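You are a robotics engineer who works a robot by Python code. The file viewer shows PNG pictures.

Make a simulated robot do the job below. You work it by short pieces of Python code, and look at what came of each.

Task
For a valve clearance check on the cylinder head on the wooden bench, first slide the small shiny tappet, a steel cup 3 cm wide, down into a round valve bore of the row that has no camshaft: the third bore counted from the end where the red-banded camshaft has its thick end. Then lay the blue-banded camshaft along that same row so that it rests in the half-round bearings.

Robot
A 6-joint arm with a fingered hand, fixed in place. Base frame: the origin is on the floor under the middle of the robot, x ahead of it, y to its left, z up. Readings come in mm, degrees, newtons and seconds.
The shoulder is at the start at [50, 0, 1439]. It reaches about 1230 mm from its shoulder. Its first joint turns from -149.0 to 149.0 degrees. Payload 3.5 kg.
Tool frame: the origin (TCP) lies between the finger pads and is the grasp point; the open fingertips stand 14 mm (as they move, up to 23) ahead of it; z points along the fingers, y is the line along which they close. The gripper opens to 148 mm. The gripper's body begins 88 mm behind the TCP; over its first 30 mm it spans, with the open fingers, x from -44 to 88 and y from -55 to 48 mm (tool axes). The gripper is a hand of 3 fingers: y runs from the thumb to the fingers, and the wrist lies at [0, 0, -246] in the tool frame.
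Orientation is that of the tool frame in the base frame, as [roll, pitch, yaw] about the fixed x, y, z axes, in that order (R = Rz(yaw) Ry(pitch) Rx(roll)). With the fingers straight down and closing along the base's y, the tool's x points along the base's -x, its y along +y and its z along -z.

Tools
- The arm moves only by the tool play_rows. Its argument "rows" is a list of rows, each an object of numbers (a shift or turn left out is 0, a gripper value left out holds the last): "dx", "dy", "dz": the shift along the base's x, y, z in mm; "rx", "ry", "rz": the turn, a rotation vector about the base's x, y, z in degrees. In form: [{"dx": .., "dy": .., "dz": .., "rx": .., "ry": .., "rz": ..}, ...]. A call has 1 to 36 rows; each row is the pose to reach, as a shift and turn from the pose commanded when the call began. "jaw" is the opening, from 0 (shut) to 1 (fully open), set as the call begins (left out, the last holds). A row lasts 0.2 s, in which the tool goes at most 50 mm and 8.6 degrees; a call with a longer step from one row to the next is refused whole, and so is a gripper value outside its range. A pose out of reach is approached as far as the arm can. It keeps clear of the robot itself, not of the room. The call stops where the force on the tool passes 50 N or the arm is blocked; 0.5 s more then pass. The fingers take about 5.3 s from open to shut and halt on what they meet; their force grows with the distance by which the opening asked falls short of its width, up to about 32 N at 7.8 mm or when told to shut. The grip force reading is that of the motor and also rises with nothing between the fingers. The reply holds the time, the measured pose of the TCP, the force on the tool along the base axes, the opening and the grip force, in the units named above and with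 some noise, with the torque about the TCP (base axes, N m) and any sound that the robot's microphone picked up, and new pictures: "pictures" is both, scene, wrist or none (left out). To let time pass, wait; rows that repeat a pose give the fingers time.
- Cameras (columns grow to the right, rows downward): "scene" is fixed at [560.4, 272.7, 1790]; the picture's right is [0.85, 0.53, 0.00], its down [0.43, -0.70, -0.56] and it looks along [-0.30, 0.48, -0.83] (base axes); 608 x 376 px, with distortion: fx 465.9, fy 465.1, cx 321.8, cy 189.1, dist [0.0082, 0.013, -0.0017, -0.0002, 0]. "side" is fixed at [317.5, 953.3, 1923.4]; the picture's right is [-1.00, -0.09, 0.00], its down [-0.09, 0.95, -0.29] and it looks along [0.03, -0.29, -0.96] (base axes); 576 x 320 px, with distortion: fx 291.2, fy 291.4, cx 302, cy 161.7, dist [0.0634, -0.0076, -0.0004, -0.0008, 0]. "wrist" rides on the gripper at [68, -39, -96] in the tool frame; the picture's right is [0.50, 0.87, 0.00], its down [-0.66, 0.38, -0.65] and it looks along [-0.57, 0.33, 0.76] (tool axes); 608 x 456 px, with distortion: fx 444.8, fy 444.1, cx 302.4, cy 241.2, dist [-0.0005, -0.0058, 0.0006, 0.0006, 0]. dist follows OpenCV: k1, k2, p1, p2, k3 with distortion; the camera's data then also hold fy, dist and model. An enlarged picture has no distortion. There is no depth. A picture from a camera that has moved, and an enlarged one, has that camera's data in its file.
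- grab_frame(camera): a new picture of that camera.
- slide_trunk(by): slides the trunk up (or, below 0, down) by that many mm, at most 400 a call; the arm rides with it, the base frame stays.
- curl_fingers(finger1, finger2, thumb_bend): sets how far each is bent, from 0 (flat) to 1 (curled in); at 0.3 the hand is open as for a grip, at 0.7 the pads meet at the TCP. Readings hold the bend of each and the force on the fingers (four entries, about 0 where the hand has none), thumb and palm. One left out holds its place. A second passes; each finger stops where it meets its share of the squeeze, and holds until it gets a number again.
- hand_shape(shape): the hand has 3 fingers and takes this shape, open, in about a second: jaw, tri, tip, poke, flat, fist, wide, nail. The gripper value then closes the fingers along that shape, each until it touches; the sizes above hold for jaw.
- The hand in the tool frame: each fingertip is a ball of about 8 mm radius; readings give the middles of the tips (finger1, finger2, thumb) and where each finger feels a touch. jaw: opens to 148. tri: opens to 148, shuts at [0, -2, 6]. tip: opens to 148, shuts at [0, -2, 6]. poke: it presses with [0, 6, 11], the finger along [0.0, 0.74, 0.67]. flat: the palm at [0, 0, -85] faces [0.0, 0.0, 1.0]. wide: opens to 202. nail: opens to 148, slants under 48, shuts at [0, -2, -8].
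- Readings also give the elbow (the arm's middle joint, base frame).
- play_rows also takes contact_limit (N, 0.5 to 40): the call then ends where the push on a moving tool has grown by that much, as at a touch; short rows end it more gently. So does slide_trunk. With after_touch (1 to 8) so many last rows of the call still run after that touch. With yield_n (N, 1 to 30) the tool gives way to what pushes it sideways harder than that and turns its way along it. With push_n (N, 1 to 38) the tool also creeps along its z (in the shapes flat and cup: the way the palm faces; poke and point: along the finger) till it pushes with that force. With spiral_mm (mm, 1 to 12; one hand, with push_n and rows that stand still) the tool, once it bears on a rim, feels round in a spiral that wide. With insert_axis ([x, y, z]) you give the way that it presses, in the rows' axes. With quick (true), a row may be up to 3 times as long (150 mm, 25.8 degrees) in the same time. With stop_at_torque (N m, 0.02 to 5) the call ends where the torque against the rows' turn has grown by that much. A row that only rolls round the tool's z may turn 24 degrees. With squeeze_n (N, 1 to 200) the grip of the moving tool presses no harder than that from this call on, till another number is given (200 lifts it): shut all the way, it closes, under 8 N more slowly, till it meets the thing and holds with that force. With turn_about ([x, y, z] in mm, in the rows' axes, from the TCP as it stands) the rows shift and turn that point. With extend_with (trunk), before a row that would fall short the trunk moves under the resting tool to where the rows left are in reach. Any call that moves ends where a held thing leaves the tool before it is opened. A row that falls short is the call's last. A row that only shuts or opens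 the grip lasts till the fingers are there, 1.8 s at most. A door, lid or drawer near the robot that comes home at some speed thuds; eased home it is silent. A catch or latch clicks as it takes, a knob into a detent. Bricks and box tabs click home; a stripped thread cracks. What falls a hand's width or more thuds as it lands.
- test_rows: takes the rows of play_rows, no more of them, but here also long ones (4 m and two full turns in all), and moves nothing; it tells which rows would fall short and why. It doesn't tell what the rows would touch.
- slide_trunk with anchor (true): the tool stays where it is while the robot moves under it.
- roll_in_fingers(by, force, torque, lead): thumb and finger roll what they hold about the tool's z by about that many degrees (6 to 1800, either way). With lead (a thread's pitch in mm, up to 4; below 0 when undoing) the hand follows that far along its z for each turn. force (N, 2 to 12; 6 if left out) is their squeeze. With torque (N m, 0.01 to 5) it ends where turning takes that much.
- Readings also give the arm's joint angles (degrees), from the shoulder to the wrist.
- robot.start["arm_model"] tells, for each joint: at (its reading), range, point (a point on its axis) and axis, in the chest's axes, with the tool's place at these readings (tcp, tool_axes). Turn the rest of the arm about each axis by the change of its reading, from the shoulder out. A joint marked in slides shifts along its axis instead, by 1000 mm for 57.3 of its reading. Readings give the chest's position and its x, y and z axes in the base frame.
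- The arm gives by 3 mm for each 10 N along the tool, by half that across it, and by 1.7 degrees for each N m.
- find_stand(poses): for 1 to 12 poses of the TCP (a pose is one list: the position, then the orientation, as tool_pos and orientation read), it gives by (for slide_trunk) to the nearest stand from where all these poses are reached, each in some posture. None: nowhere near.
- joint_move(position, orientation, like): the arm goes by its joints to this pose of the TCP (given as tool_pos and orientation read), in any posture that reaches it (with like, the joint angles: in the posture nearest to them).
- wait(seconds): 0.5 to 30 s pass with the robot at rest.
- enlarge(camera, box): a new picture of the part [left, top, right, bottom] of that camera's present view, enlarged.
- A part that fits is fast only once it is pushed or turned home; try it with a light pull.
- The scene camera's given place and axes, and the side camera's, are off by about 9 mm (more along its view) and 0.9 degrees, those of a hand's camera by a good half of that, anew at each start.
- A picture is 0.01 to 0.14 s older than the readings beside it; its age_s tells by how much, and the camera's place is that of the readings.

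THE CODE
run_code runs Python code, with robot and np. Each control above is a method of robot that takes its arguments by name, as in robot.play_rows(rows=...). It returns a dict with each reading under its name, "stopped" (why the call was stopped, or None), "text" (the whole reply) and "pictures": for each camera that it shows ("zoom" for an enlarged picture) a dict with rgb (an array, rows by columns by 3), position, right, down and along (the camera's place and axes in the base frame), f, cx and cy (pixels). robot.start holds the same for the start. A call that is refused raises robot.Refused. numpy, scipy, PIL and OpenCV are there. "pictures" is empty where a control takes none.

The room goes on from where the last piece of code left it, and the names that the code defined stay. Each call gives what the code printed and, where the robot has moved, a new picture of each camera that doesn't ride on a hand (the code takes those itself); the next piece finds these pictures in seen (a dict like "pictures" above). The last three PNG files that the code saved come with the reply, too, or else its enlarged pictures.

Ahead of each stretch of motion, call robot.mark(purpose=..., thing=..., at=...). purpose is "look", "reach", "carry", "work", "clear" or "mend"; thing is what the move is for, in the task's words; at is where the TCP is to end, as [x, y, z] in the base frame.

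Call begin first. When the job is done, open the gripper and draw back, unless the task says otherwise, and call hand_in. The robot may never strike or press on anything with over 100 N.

Request:
begin()

```text
The code runs in /workdir/runs/start0.
time: 0.0
tool_pos: [171.0, 577.7, 1193.7]
orientation: [-180.0, 0.0, 180.0]
force: [-0.1, 0.2, -0.2]
ft_torque: [0.02, -0.02, -0.01]
grip_width: 147.8
grasp_force: 0.0
shape: jaw
bend: [0.3, 0.3, 0.3]
finger forces: [0.1, 0.1, 0.0, 0.0, 0.0, 0.0]
fingertips: [[71.5, 40.4, 5.7], [-71.4, 41.7, 5.3], [0.8, -82.3, 6.2]]
joint angles: [-78.2, 0.0, 4.3, 4.3, 0.0, -90.0, -11.8]
elbow: [149.1, 479.4, 1439.0]
trunk travel left (down, up): [-954.0, 16.0]
chest position: [0.3, 0.7, 1439.2]
chest axes: [[1.0, 0.0, 0.0001], [0.0, 1.0, -0.0001], [-0.0001, 0.0001, 1.0]]
at 0 s; pictures: scene, side
```

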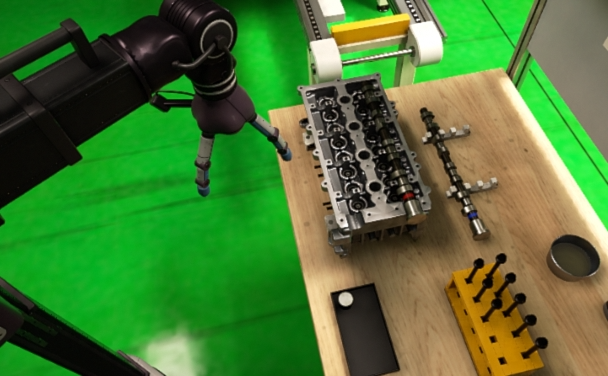

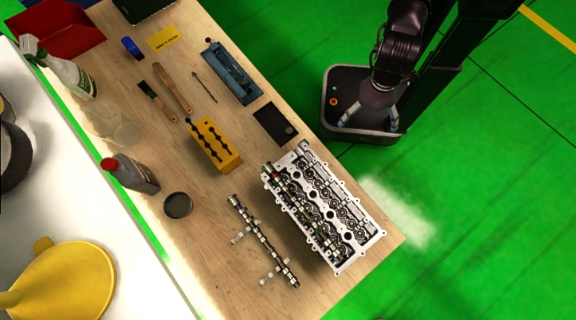

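```python
import json, PIL.Image as I
print({k:v for k,v in robot.start.items() if k not in('pictures','text')})
for k,p in robot.start['pictures'].items():
    print(k,{a:b for a,b in p.items() if a!='rgb'})
z1=robot.enlarge(camera='scene',box=[280,60,460,270])['pictures']['zoom']
z2=robot.enlarge(camera='side',box=[250,130,400,285])['pictures']['zoom']
print({a:b for a,b in z1.items() if a!='rgb'}, z1['rgb'].shape)
w=robot.grab_frame(camera='wrist')['pictures']['wrist']
I.fromarray(z1['rgb']).save('z1.png');I.fromarray(z2['rgb']).save('z2.png');I.fromarray(w['rgb']).save('w.png')
```

```text
{'stopped': None, 'time': 0.0, 'tool_pos': [171.0, 577.7, 1193.7], 'orientation': [-180.0, 0.0, 180.0], 'force': [-0.1, 0.2, -0.2], 'ft_torque': [0.02, -0.02, -0.01], 'grip_width': 147.8, 'grasp_force': 0.0, 'shape': 'jaw', 'bend': [0.3, 0.3, 0.3], 'finger forces': [0.1, 0.1, 0.0, 0.0, 0.0, 0.0], 'fingertips': [[71.5, 40.4, 5.7], [-71.4, 41.7, 5.3], [0.8, -82.3, 6.2]], 'joint angles': [-78.2, 0.0, 4.3, 4.3, 0.0, -90.0, -11.8], 'elbow': [149.1, 479.4, 1439.0], 'trunk travel left (down, up)': [-954.0, 16.0], 'chest position': [0.3, 0.7, 1439.2], 'chest axes': [[1.0, 0.0, 0.0001], [0.0, 1.0, -0.0001], [-0.0001, 0.0001, 1.0]], 'arm_model': {'at': [-78.23, 0.0, 4.29, 4.29, 0.0, -90.0, -11.78], 'range': [[-147.0, 147.0], [0.0, 0.0], [0.0, 16.0], [0.0, 16.0], [-164.0, 164.0], [-115.0, 115.0], [-172.0, 172.0]], 'point': [[50.1, -0.2, -109.9], [50.1, -0.2, 0.1], [130.7, 386.4, 0.1], [150.0, 479.2, 0.1], [150.0, 479.2, 0.1], [170.4, 577.1, 0.1], [170.4, 577.2, -64.9]], 'axis': [[-0.0001, 0.0001, -1.0], [0.0, 0.0, 0.0], [0.2041, 0.979, 0.0001], [0.2041, 0.979, 0.0001], [0.2041, 0.979, 0.0001], [0.979, -0.2041, -0.0001], [0.0, 0.0001, -1.0]], 'slides': [False, False, True, True, False, False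, False], 'tcp': [170.4, 577.2, -245.5], 'tool_axes': [[-1.0, -0.0001, 0.0], [-0.0001, 1.0, 0.0001], [0.0, 0.0001, -1.0]]}}
scene {'position': array([ 560.4,  272.7, 1790. ]), 'right': array([0.8511, 0.525 , 0.    ]), 'down': array([ 0.4334, -0.7025, -0.5646]), 'along': array([-0.2964,  0.4805, -0.8254]), 'f': 465.9, 'cx': 321.8, 'cy': 189.1, 'fy': 465.1, 'dist': array([ 0.0082,  0.013 , -0.0017, -0.0002,  0.    ]), 'model': 'radial', 'age_s': 0.108}
wrist {'position': array([ 102.6,  538.6, 1289.1]), 'right': array([-0.5007,  0.8656, -0.001 ]), 'down': array([0.654 , 0.3791, 0.6547]), 'along': array([ 0.5671,  0.3272, -0.7559]), 'f': 444.8, 'cx': 302.4, 'cy': 241.2, 'fy': 444.1, 'dist': array([-0.0005, -0.0058,  0.0006,  0.0006,  0.    ]), 'model': 'radial', 'age_s': 0.023}
side {'position': array([ 317.5,  953.3, 1923.4]), 'right': array([-0.9957, -0.0927,  0.    ]), 'down': array([-0.0886,  0.9517, -0.2939]), 'along': array([ 0.0272, -0.2926, -0.9558]), 'f': 291.2, 'cx': 302.0, 'cy': 161.7, 'fy': 291.4, 'dist': array([ 0.0634, -0.0076, -0.0004, -0.0008,  0.    ]), 'model': 'radial', 'age_s': 0.063}
{'position': array([ 560.4,  272.7, 1790. ]), 'right': array([0.8511, 0.525 , 0.    ]), 'down': array([ 0.4334, -0.7025, -0.5646]), 'along': array([-0.2964,  0.4805, -0.8254]), 'f': 837.2, 'cx': 217.3, 'cy': 231.7, 'age_s': 0.108} (378, 608, 3)
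at 0 s; pictures: z1.png, z2.png, w.png
```

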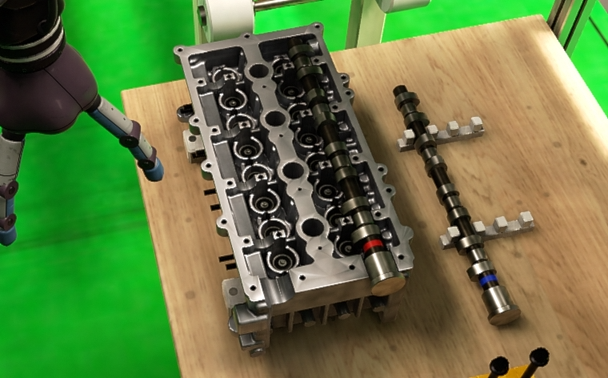

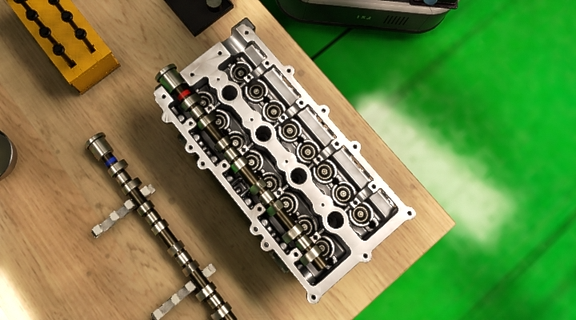

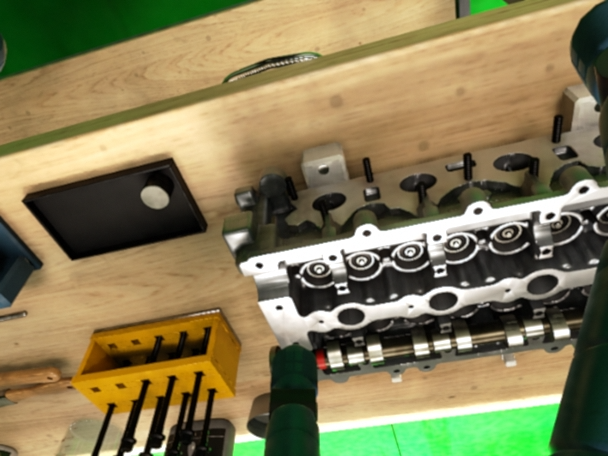

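```python
import cv2
from scipy.spatial.transform import Rotation as Ro
from scipy.optimize import least_squares
np.set_printoptions(precision=2,suppress=True,linewidth=150)
def Z(cam,box,name=None,sc=2):
    z=robot.enlarge(camera=cam,box=box)['pictures']['zoom']
    z['cam']=cam
    if name: save(z,name,sc)
    return z
def save(z,name,sc=2):
    im=I.fromarray(z['rgb']); im=im.resize((int(im.width*sc),int(im.height*sc)),I.LANCZOS); im.save(name)
sA=Z('scene',[310,165,440,245],'a.png')
sB=Z('scene',[290,70,420,150],'b.png')
sC=Z('scene',[305,120,435,200],'c.png')
for z in (sA,sB,sC): print(z['f'],z['cx'],z['cy'],z['rgb'].shape)
```

```text
2179.7 55.1 114.2 (378, 608, 3)
2181.0 148.5 558.9 (378, 608, 3)
2179.7 78.3 324.9 (378, 608, 3)
at 0 s; pictures: a.png, b.png, c.png
```

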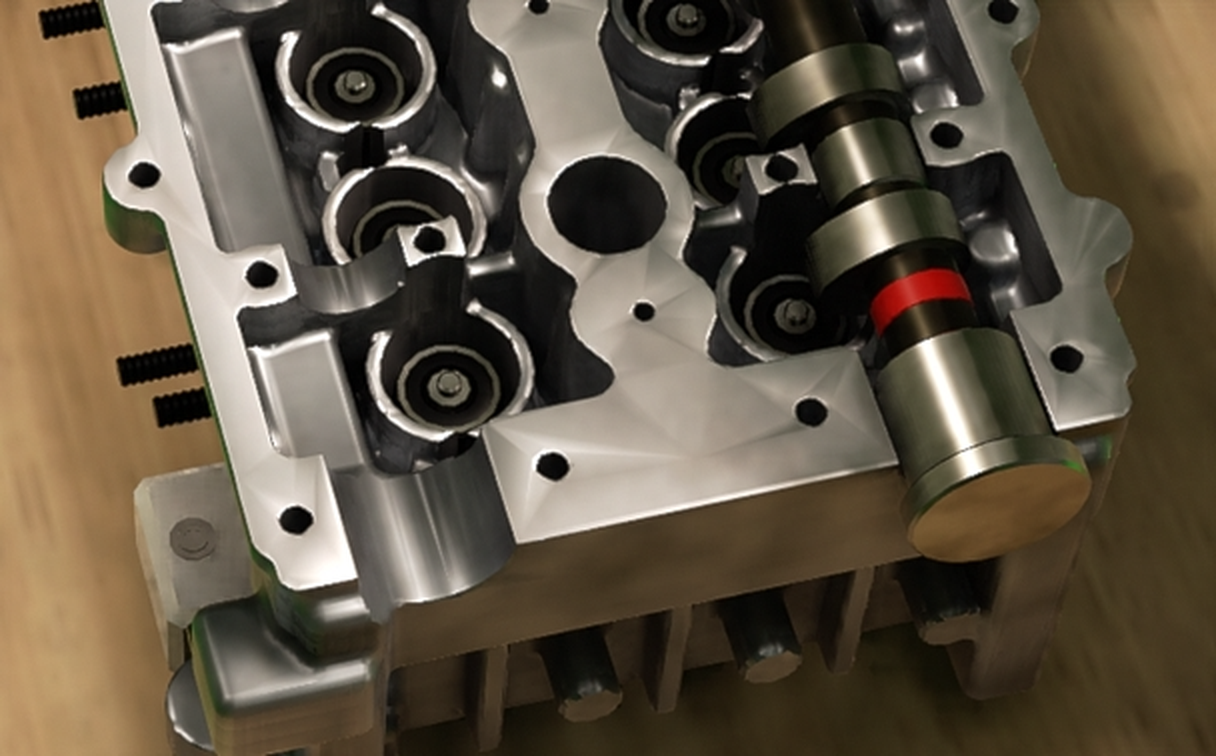

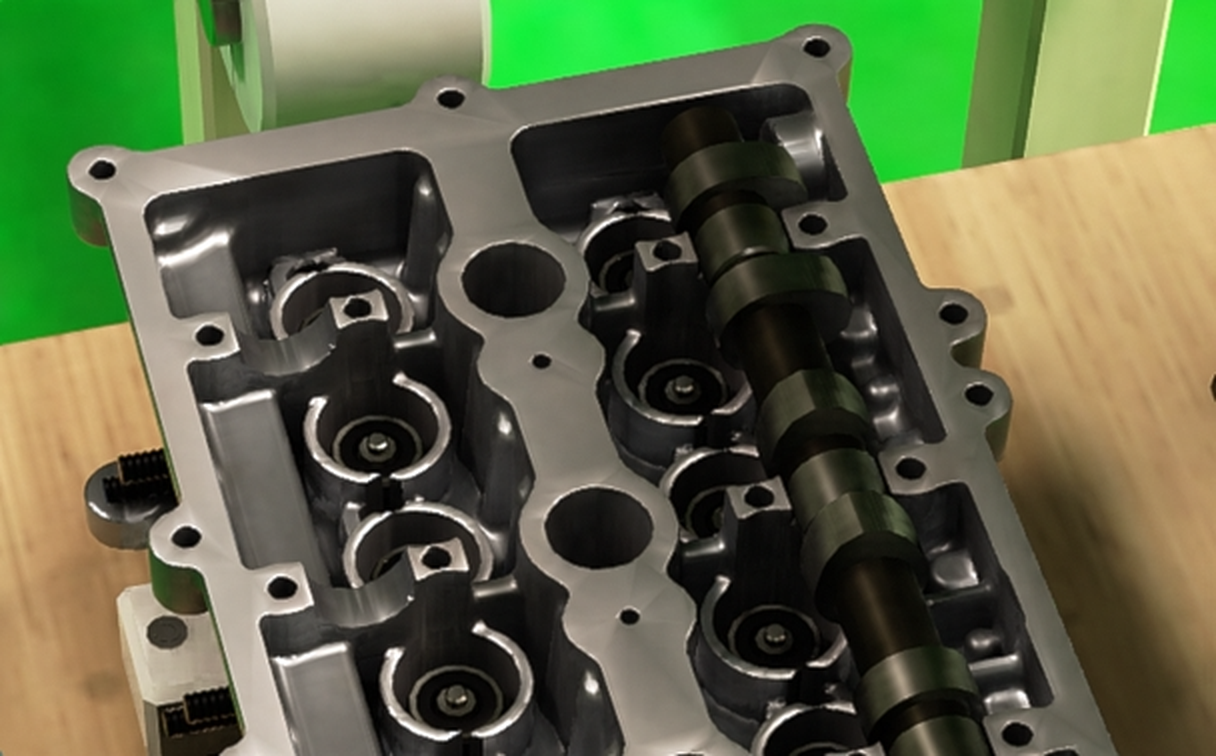

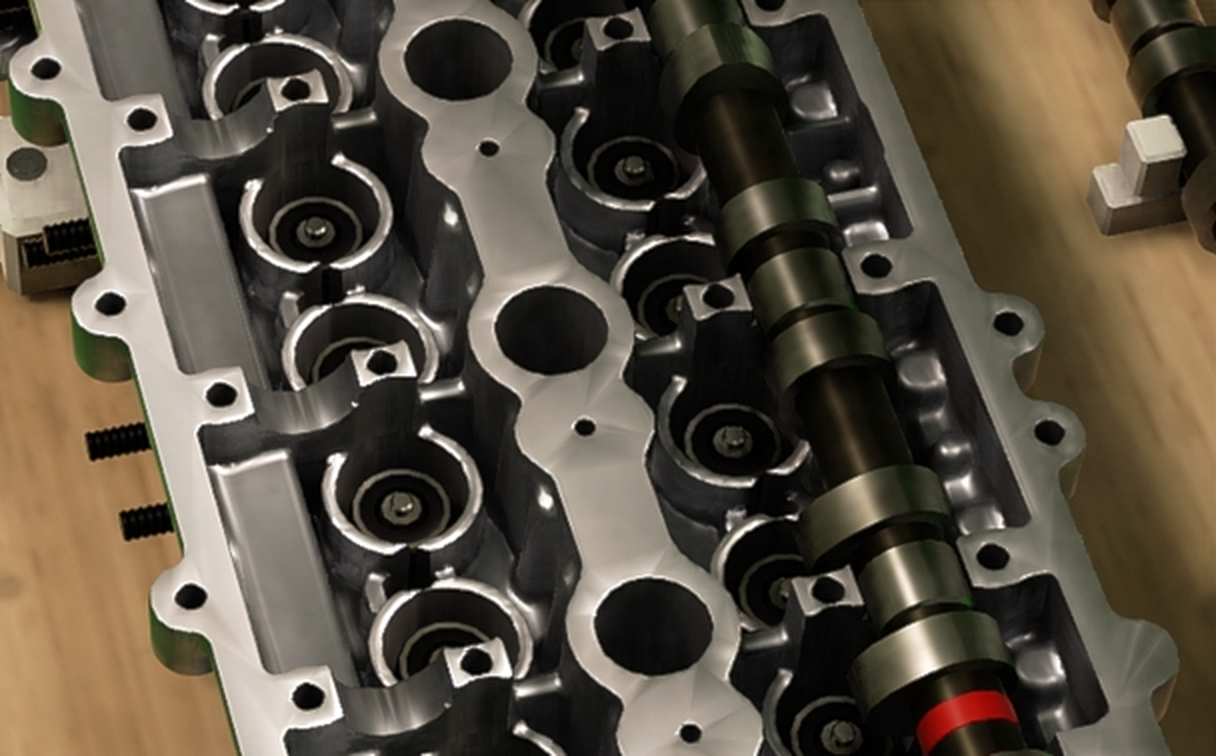

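```python
dA=Z('side',[250,135,358,195],'a.png')
dB=Z('side',[295,215,410,280],'b.png')
dC=Z('side',[275,170,390,235],'c.png')
for z in (dA,dB,dC): print(z['f'],z['cx'],z['cy'],z['rgb'].shape)
```

```text
1556.0 277.1 142.3 (320, 576, 3)
1448.6 39.1 -262.5 (320, 576, 3)
1439.7 138.1 -40.9 (320, 576, 3)
at 0 s; pictures: a.png, b.png, c.png
```

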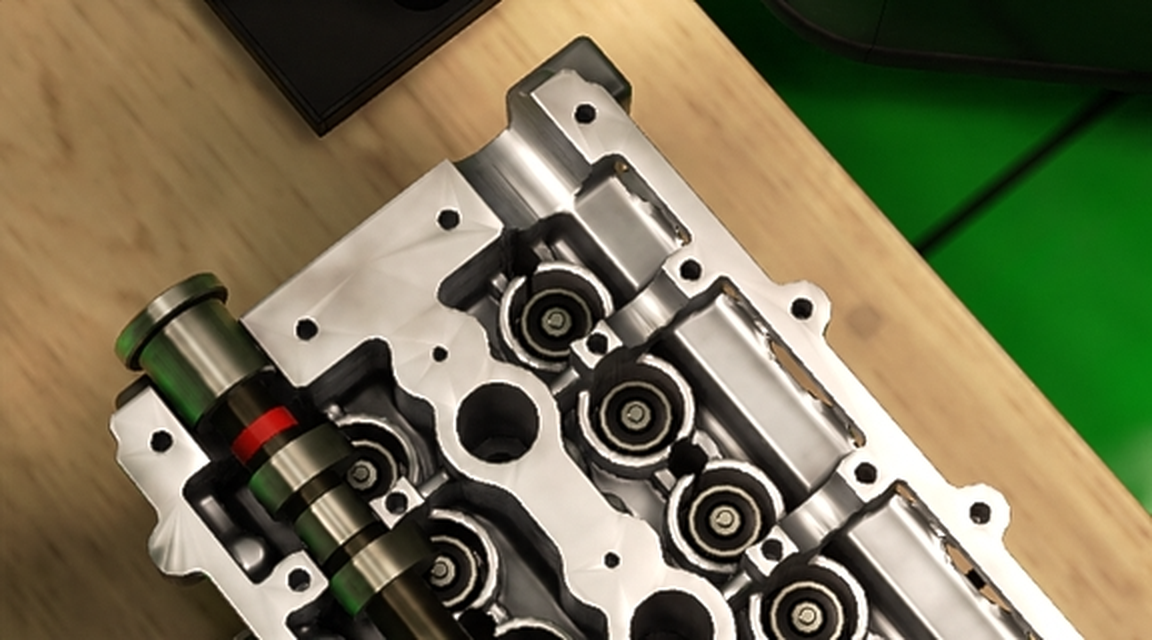

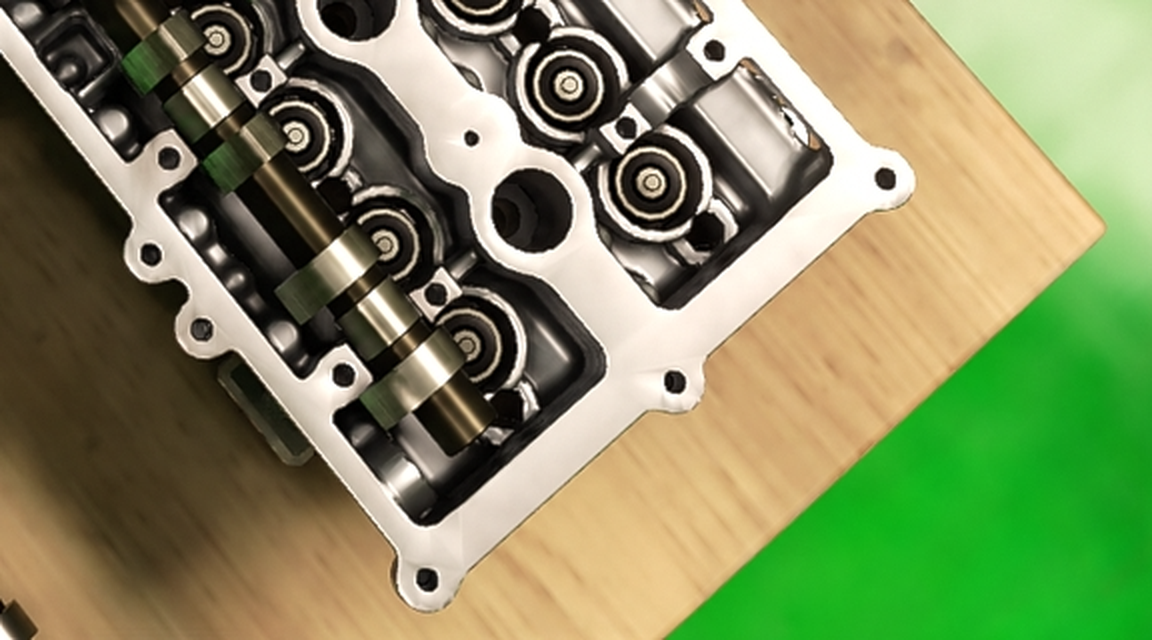

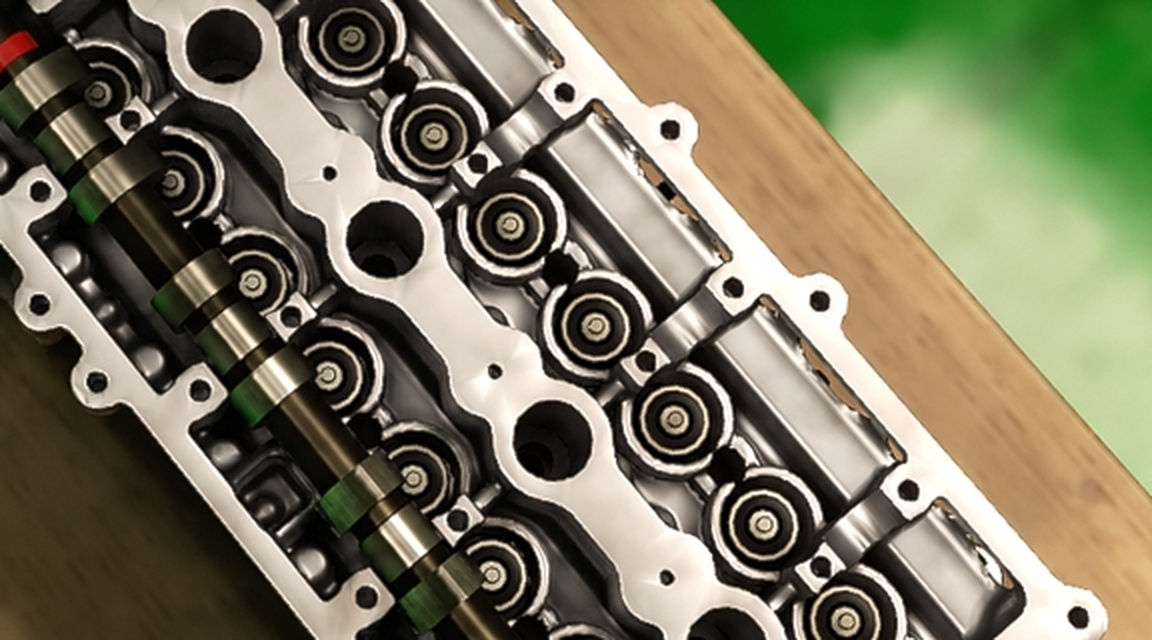

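```python
w0=w
wA=Z('wrist',[230,220,430,370],'a.png')
wB=Z('wrist',[408,180,608,330],'b.png')
wC=Z('wrist',[105,155,215,238],'c.png')
for z in (wA,wB,wC): print(z['f'],z['cx'],z['cy'],z['rgb'].shape)
```

```text
1346.1 220.5 64.1 (454, 608, 3)
1343.8 -317.4 185.7 (454, 608, 3)
2425.7 1081.3 471.7 (454, 608, 3)
at 0 s; pictures: a.png, b.png, c.png
```

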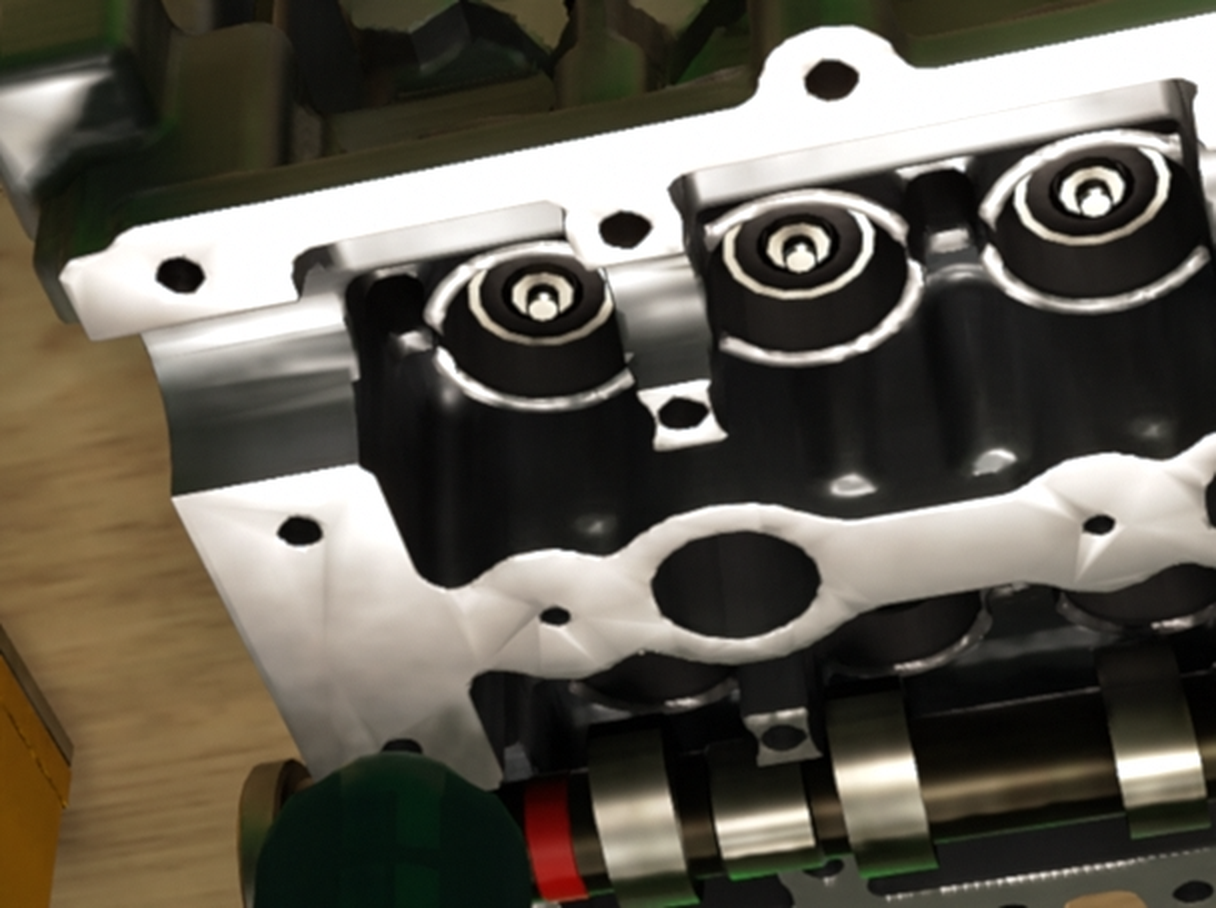

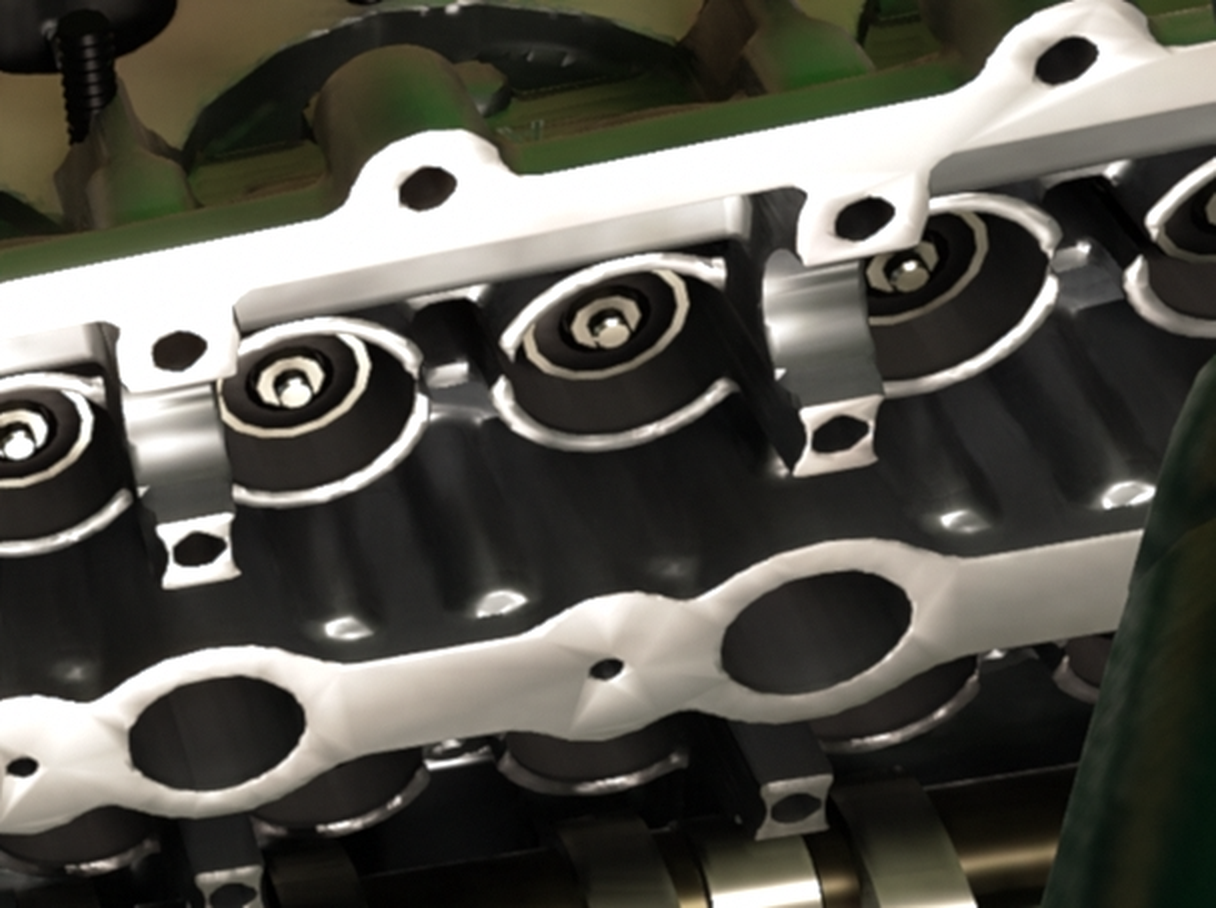

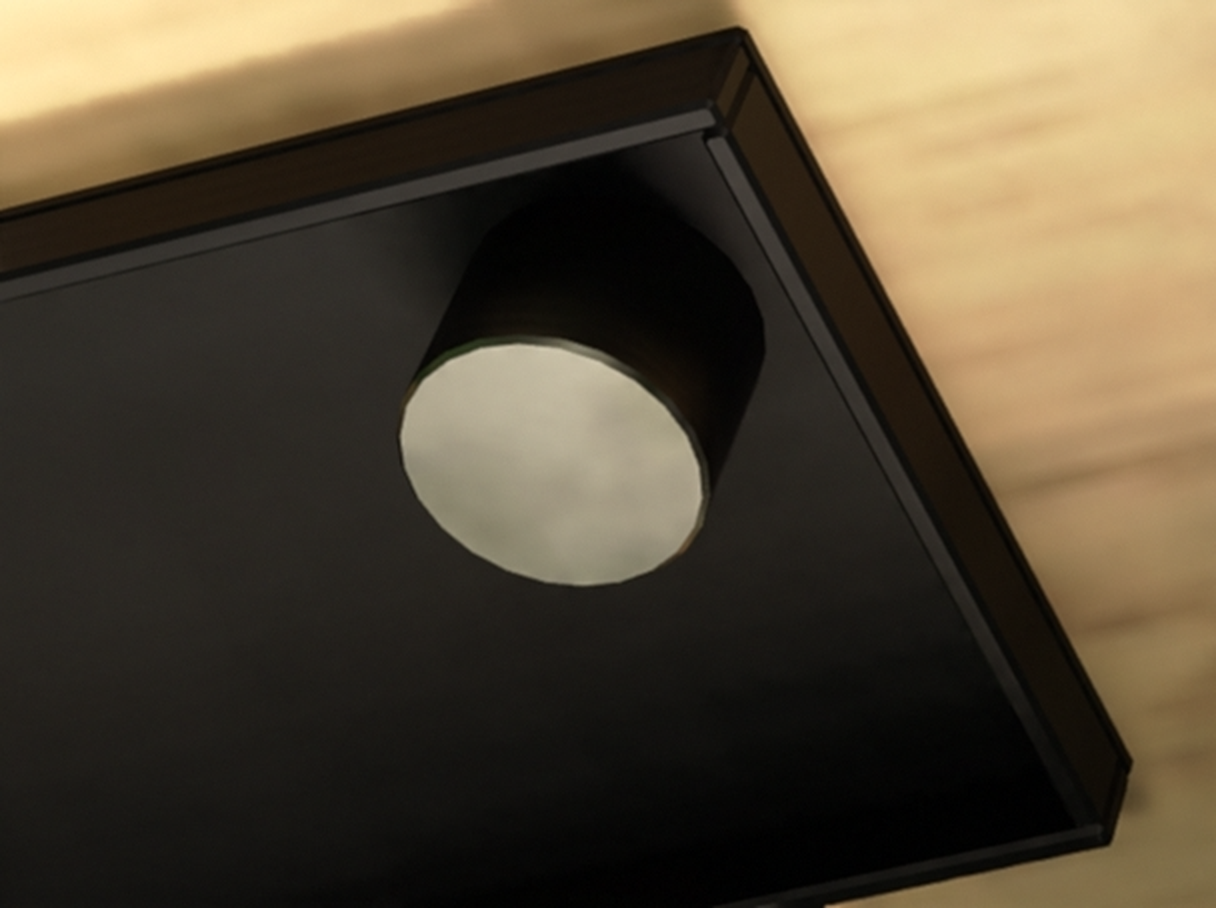

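```python
sT=Z('scene',[305,272,410,337],'a.png')
dT=Z('side',[230,95,326,149],'b.png')
sF=Z('scene',[180,120,310,200],'c.png')
```

```text
at 0 s; pictures: a.png, b.png, c.png
```

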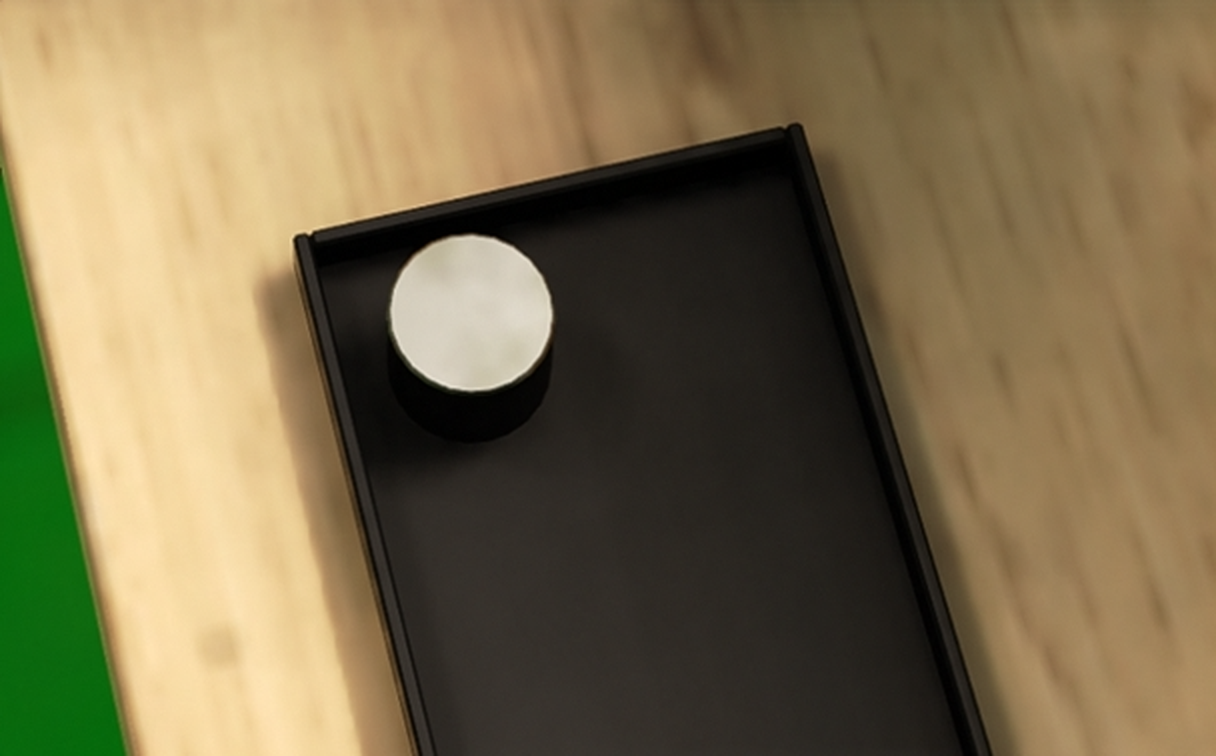

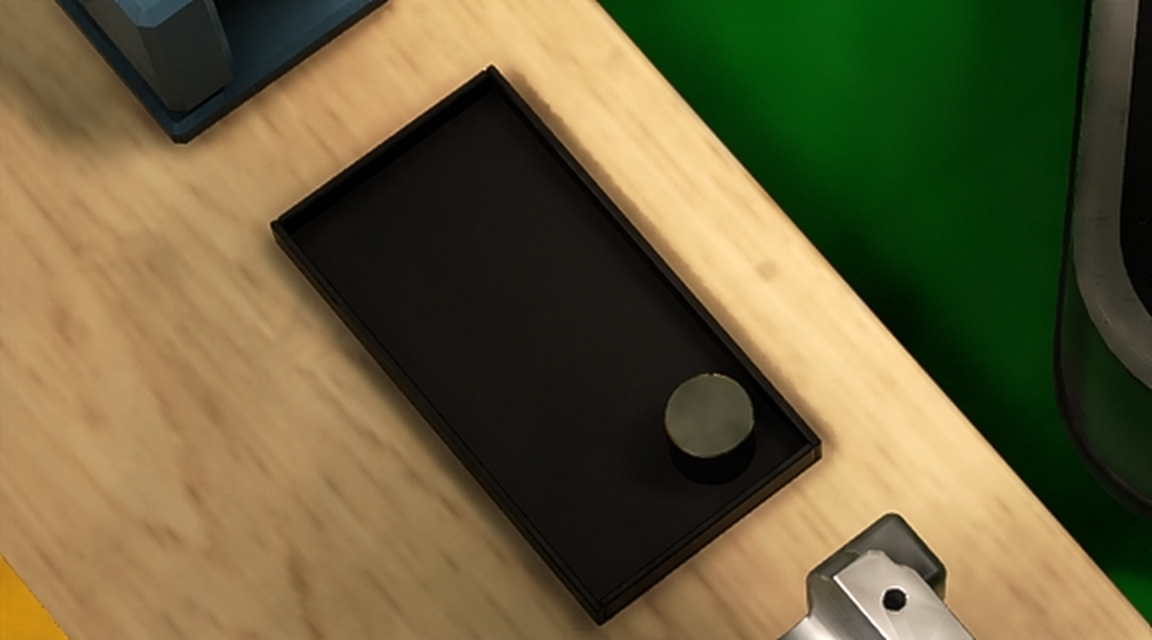

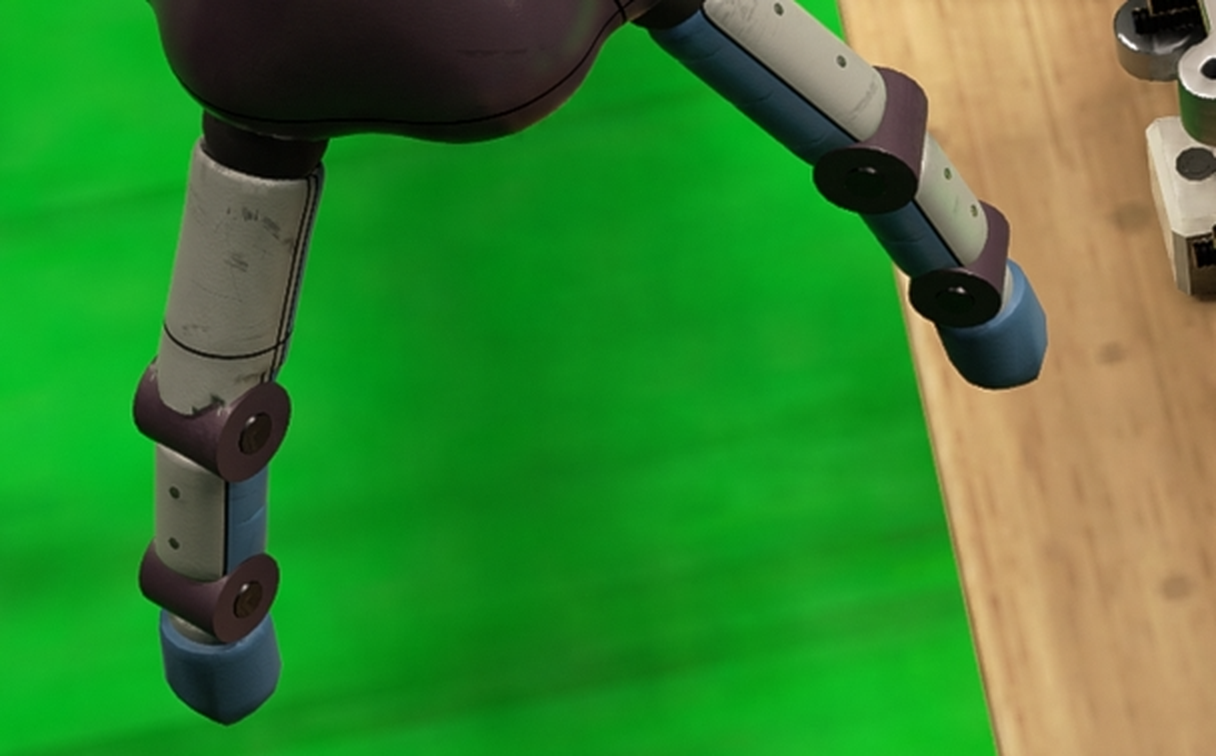

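```python
dF=Z('side',[322,85,418,139],'a.png')
dK1=Z('side',[195,188,303,248],'b.png')
dK2=Z('side',[225,235,333,295],'c.png')
```

```text
at 0 s; pictures: a.png, b.png, c.png
```

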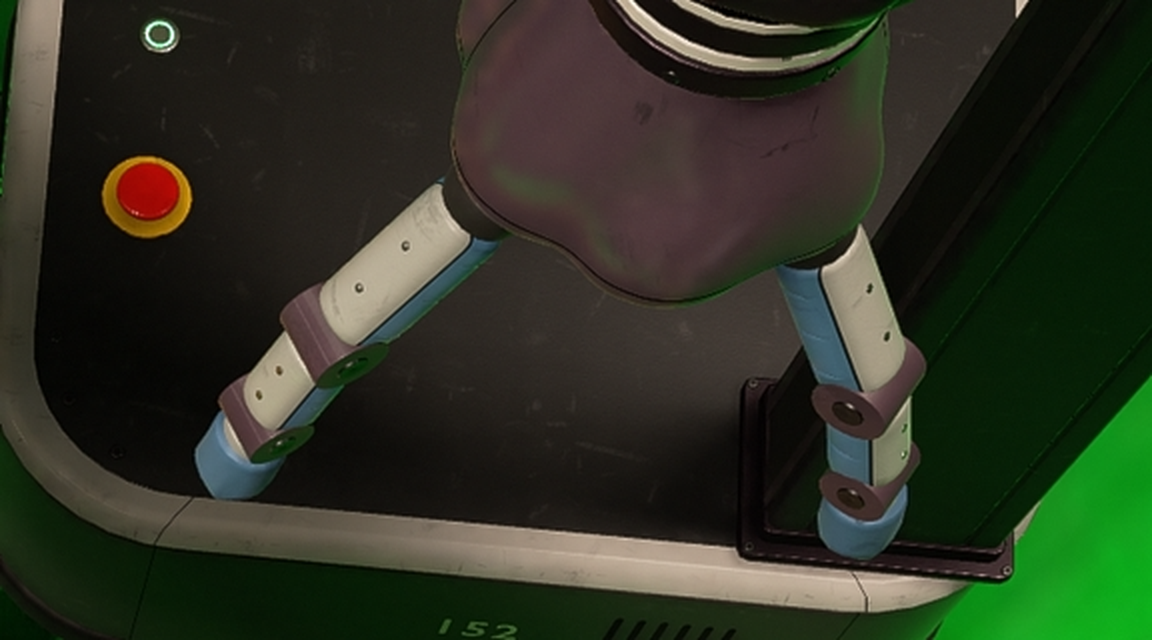

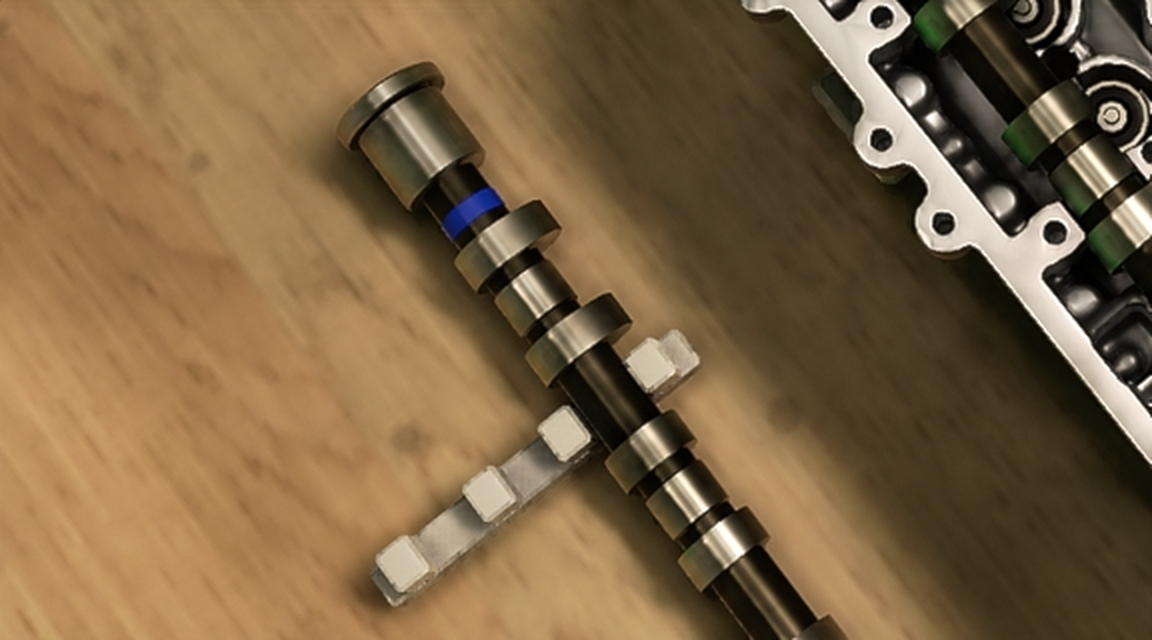

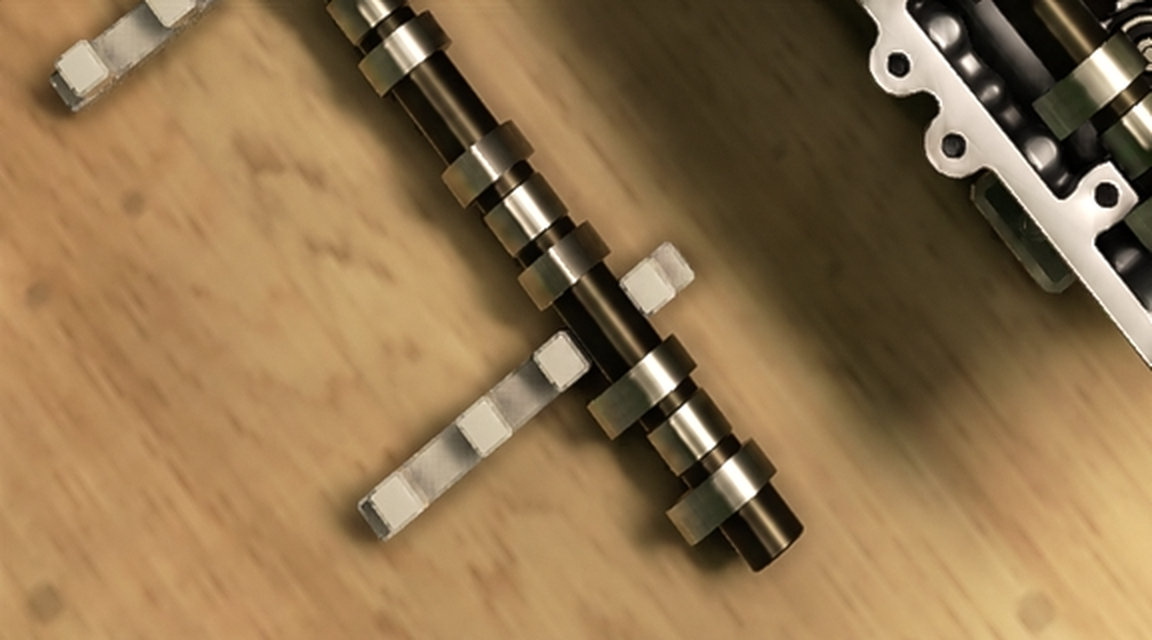

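```python
sK1=Z('scene',[405,168,530,246],'a.png')
sK2=Z('scene',[385,100,510,178],'b.png')
dD=Z('side',[272,158,368,212],'c.png')
```

```text
at 0 s; pictures: a.png, b.png, c.png
```

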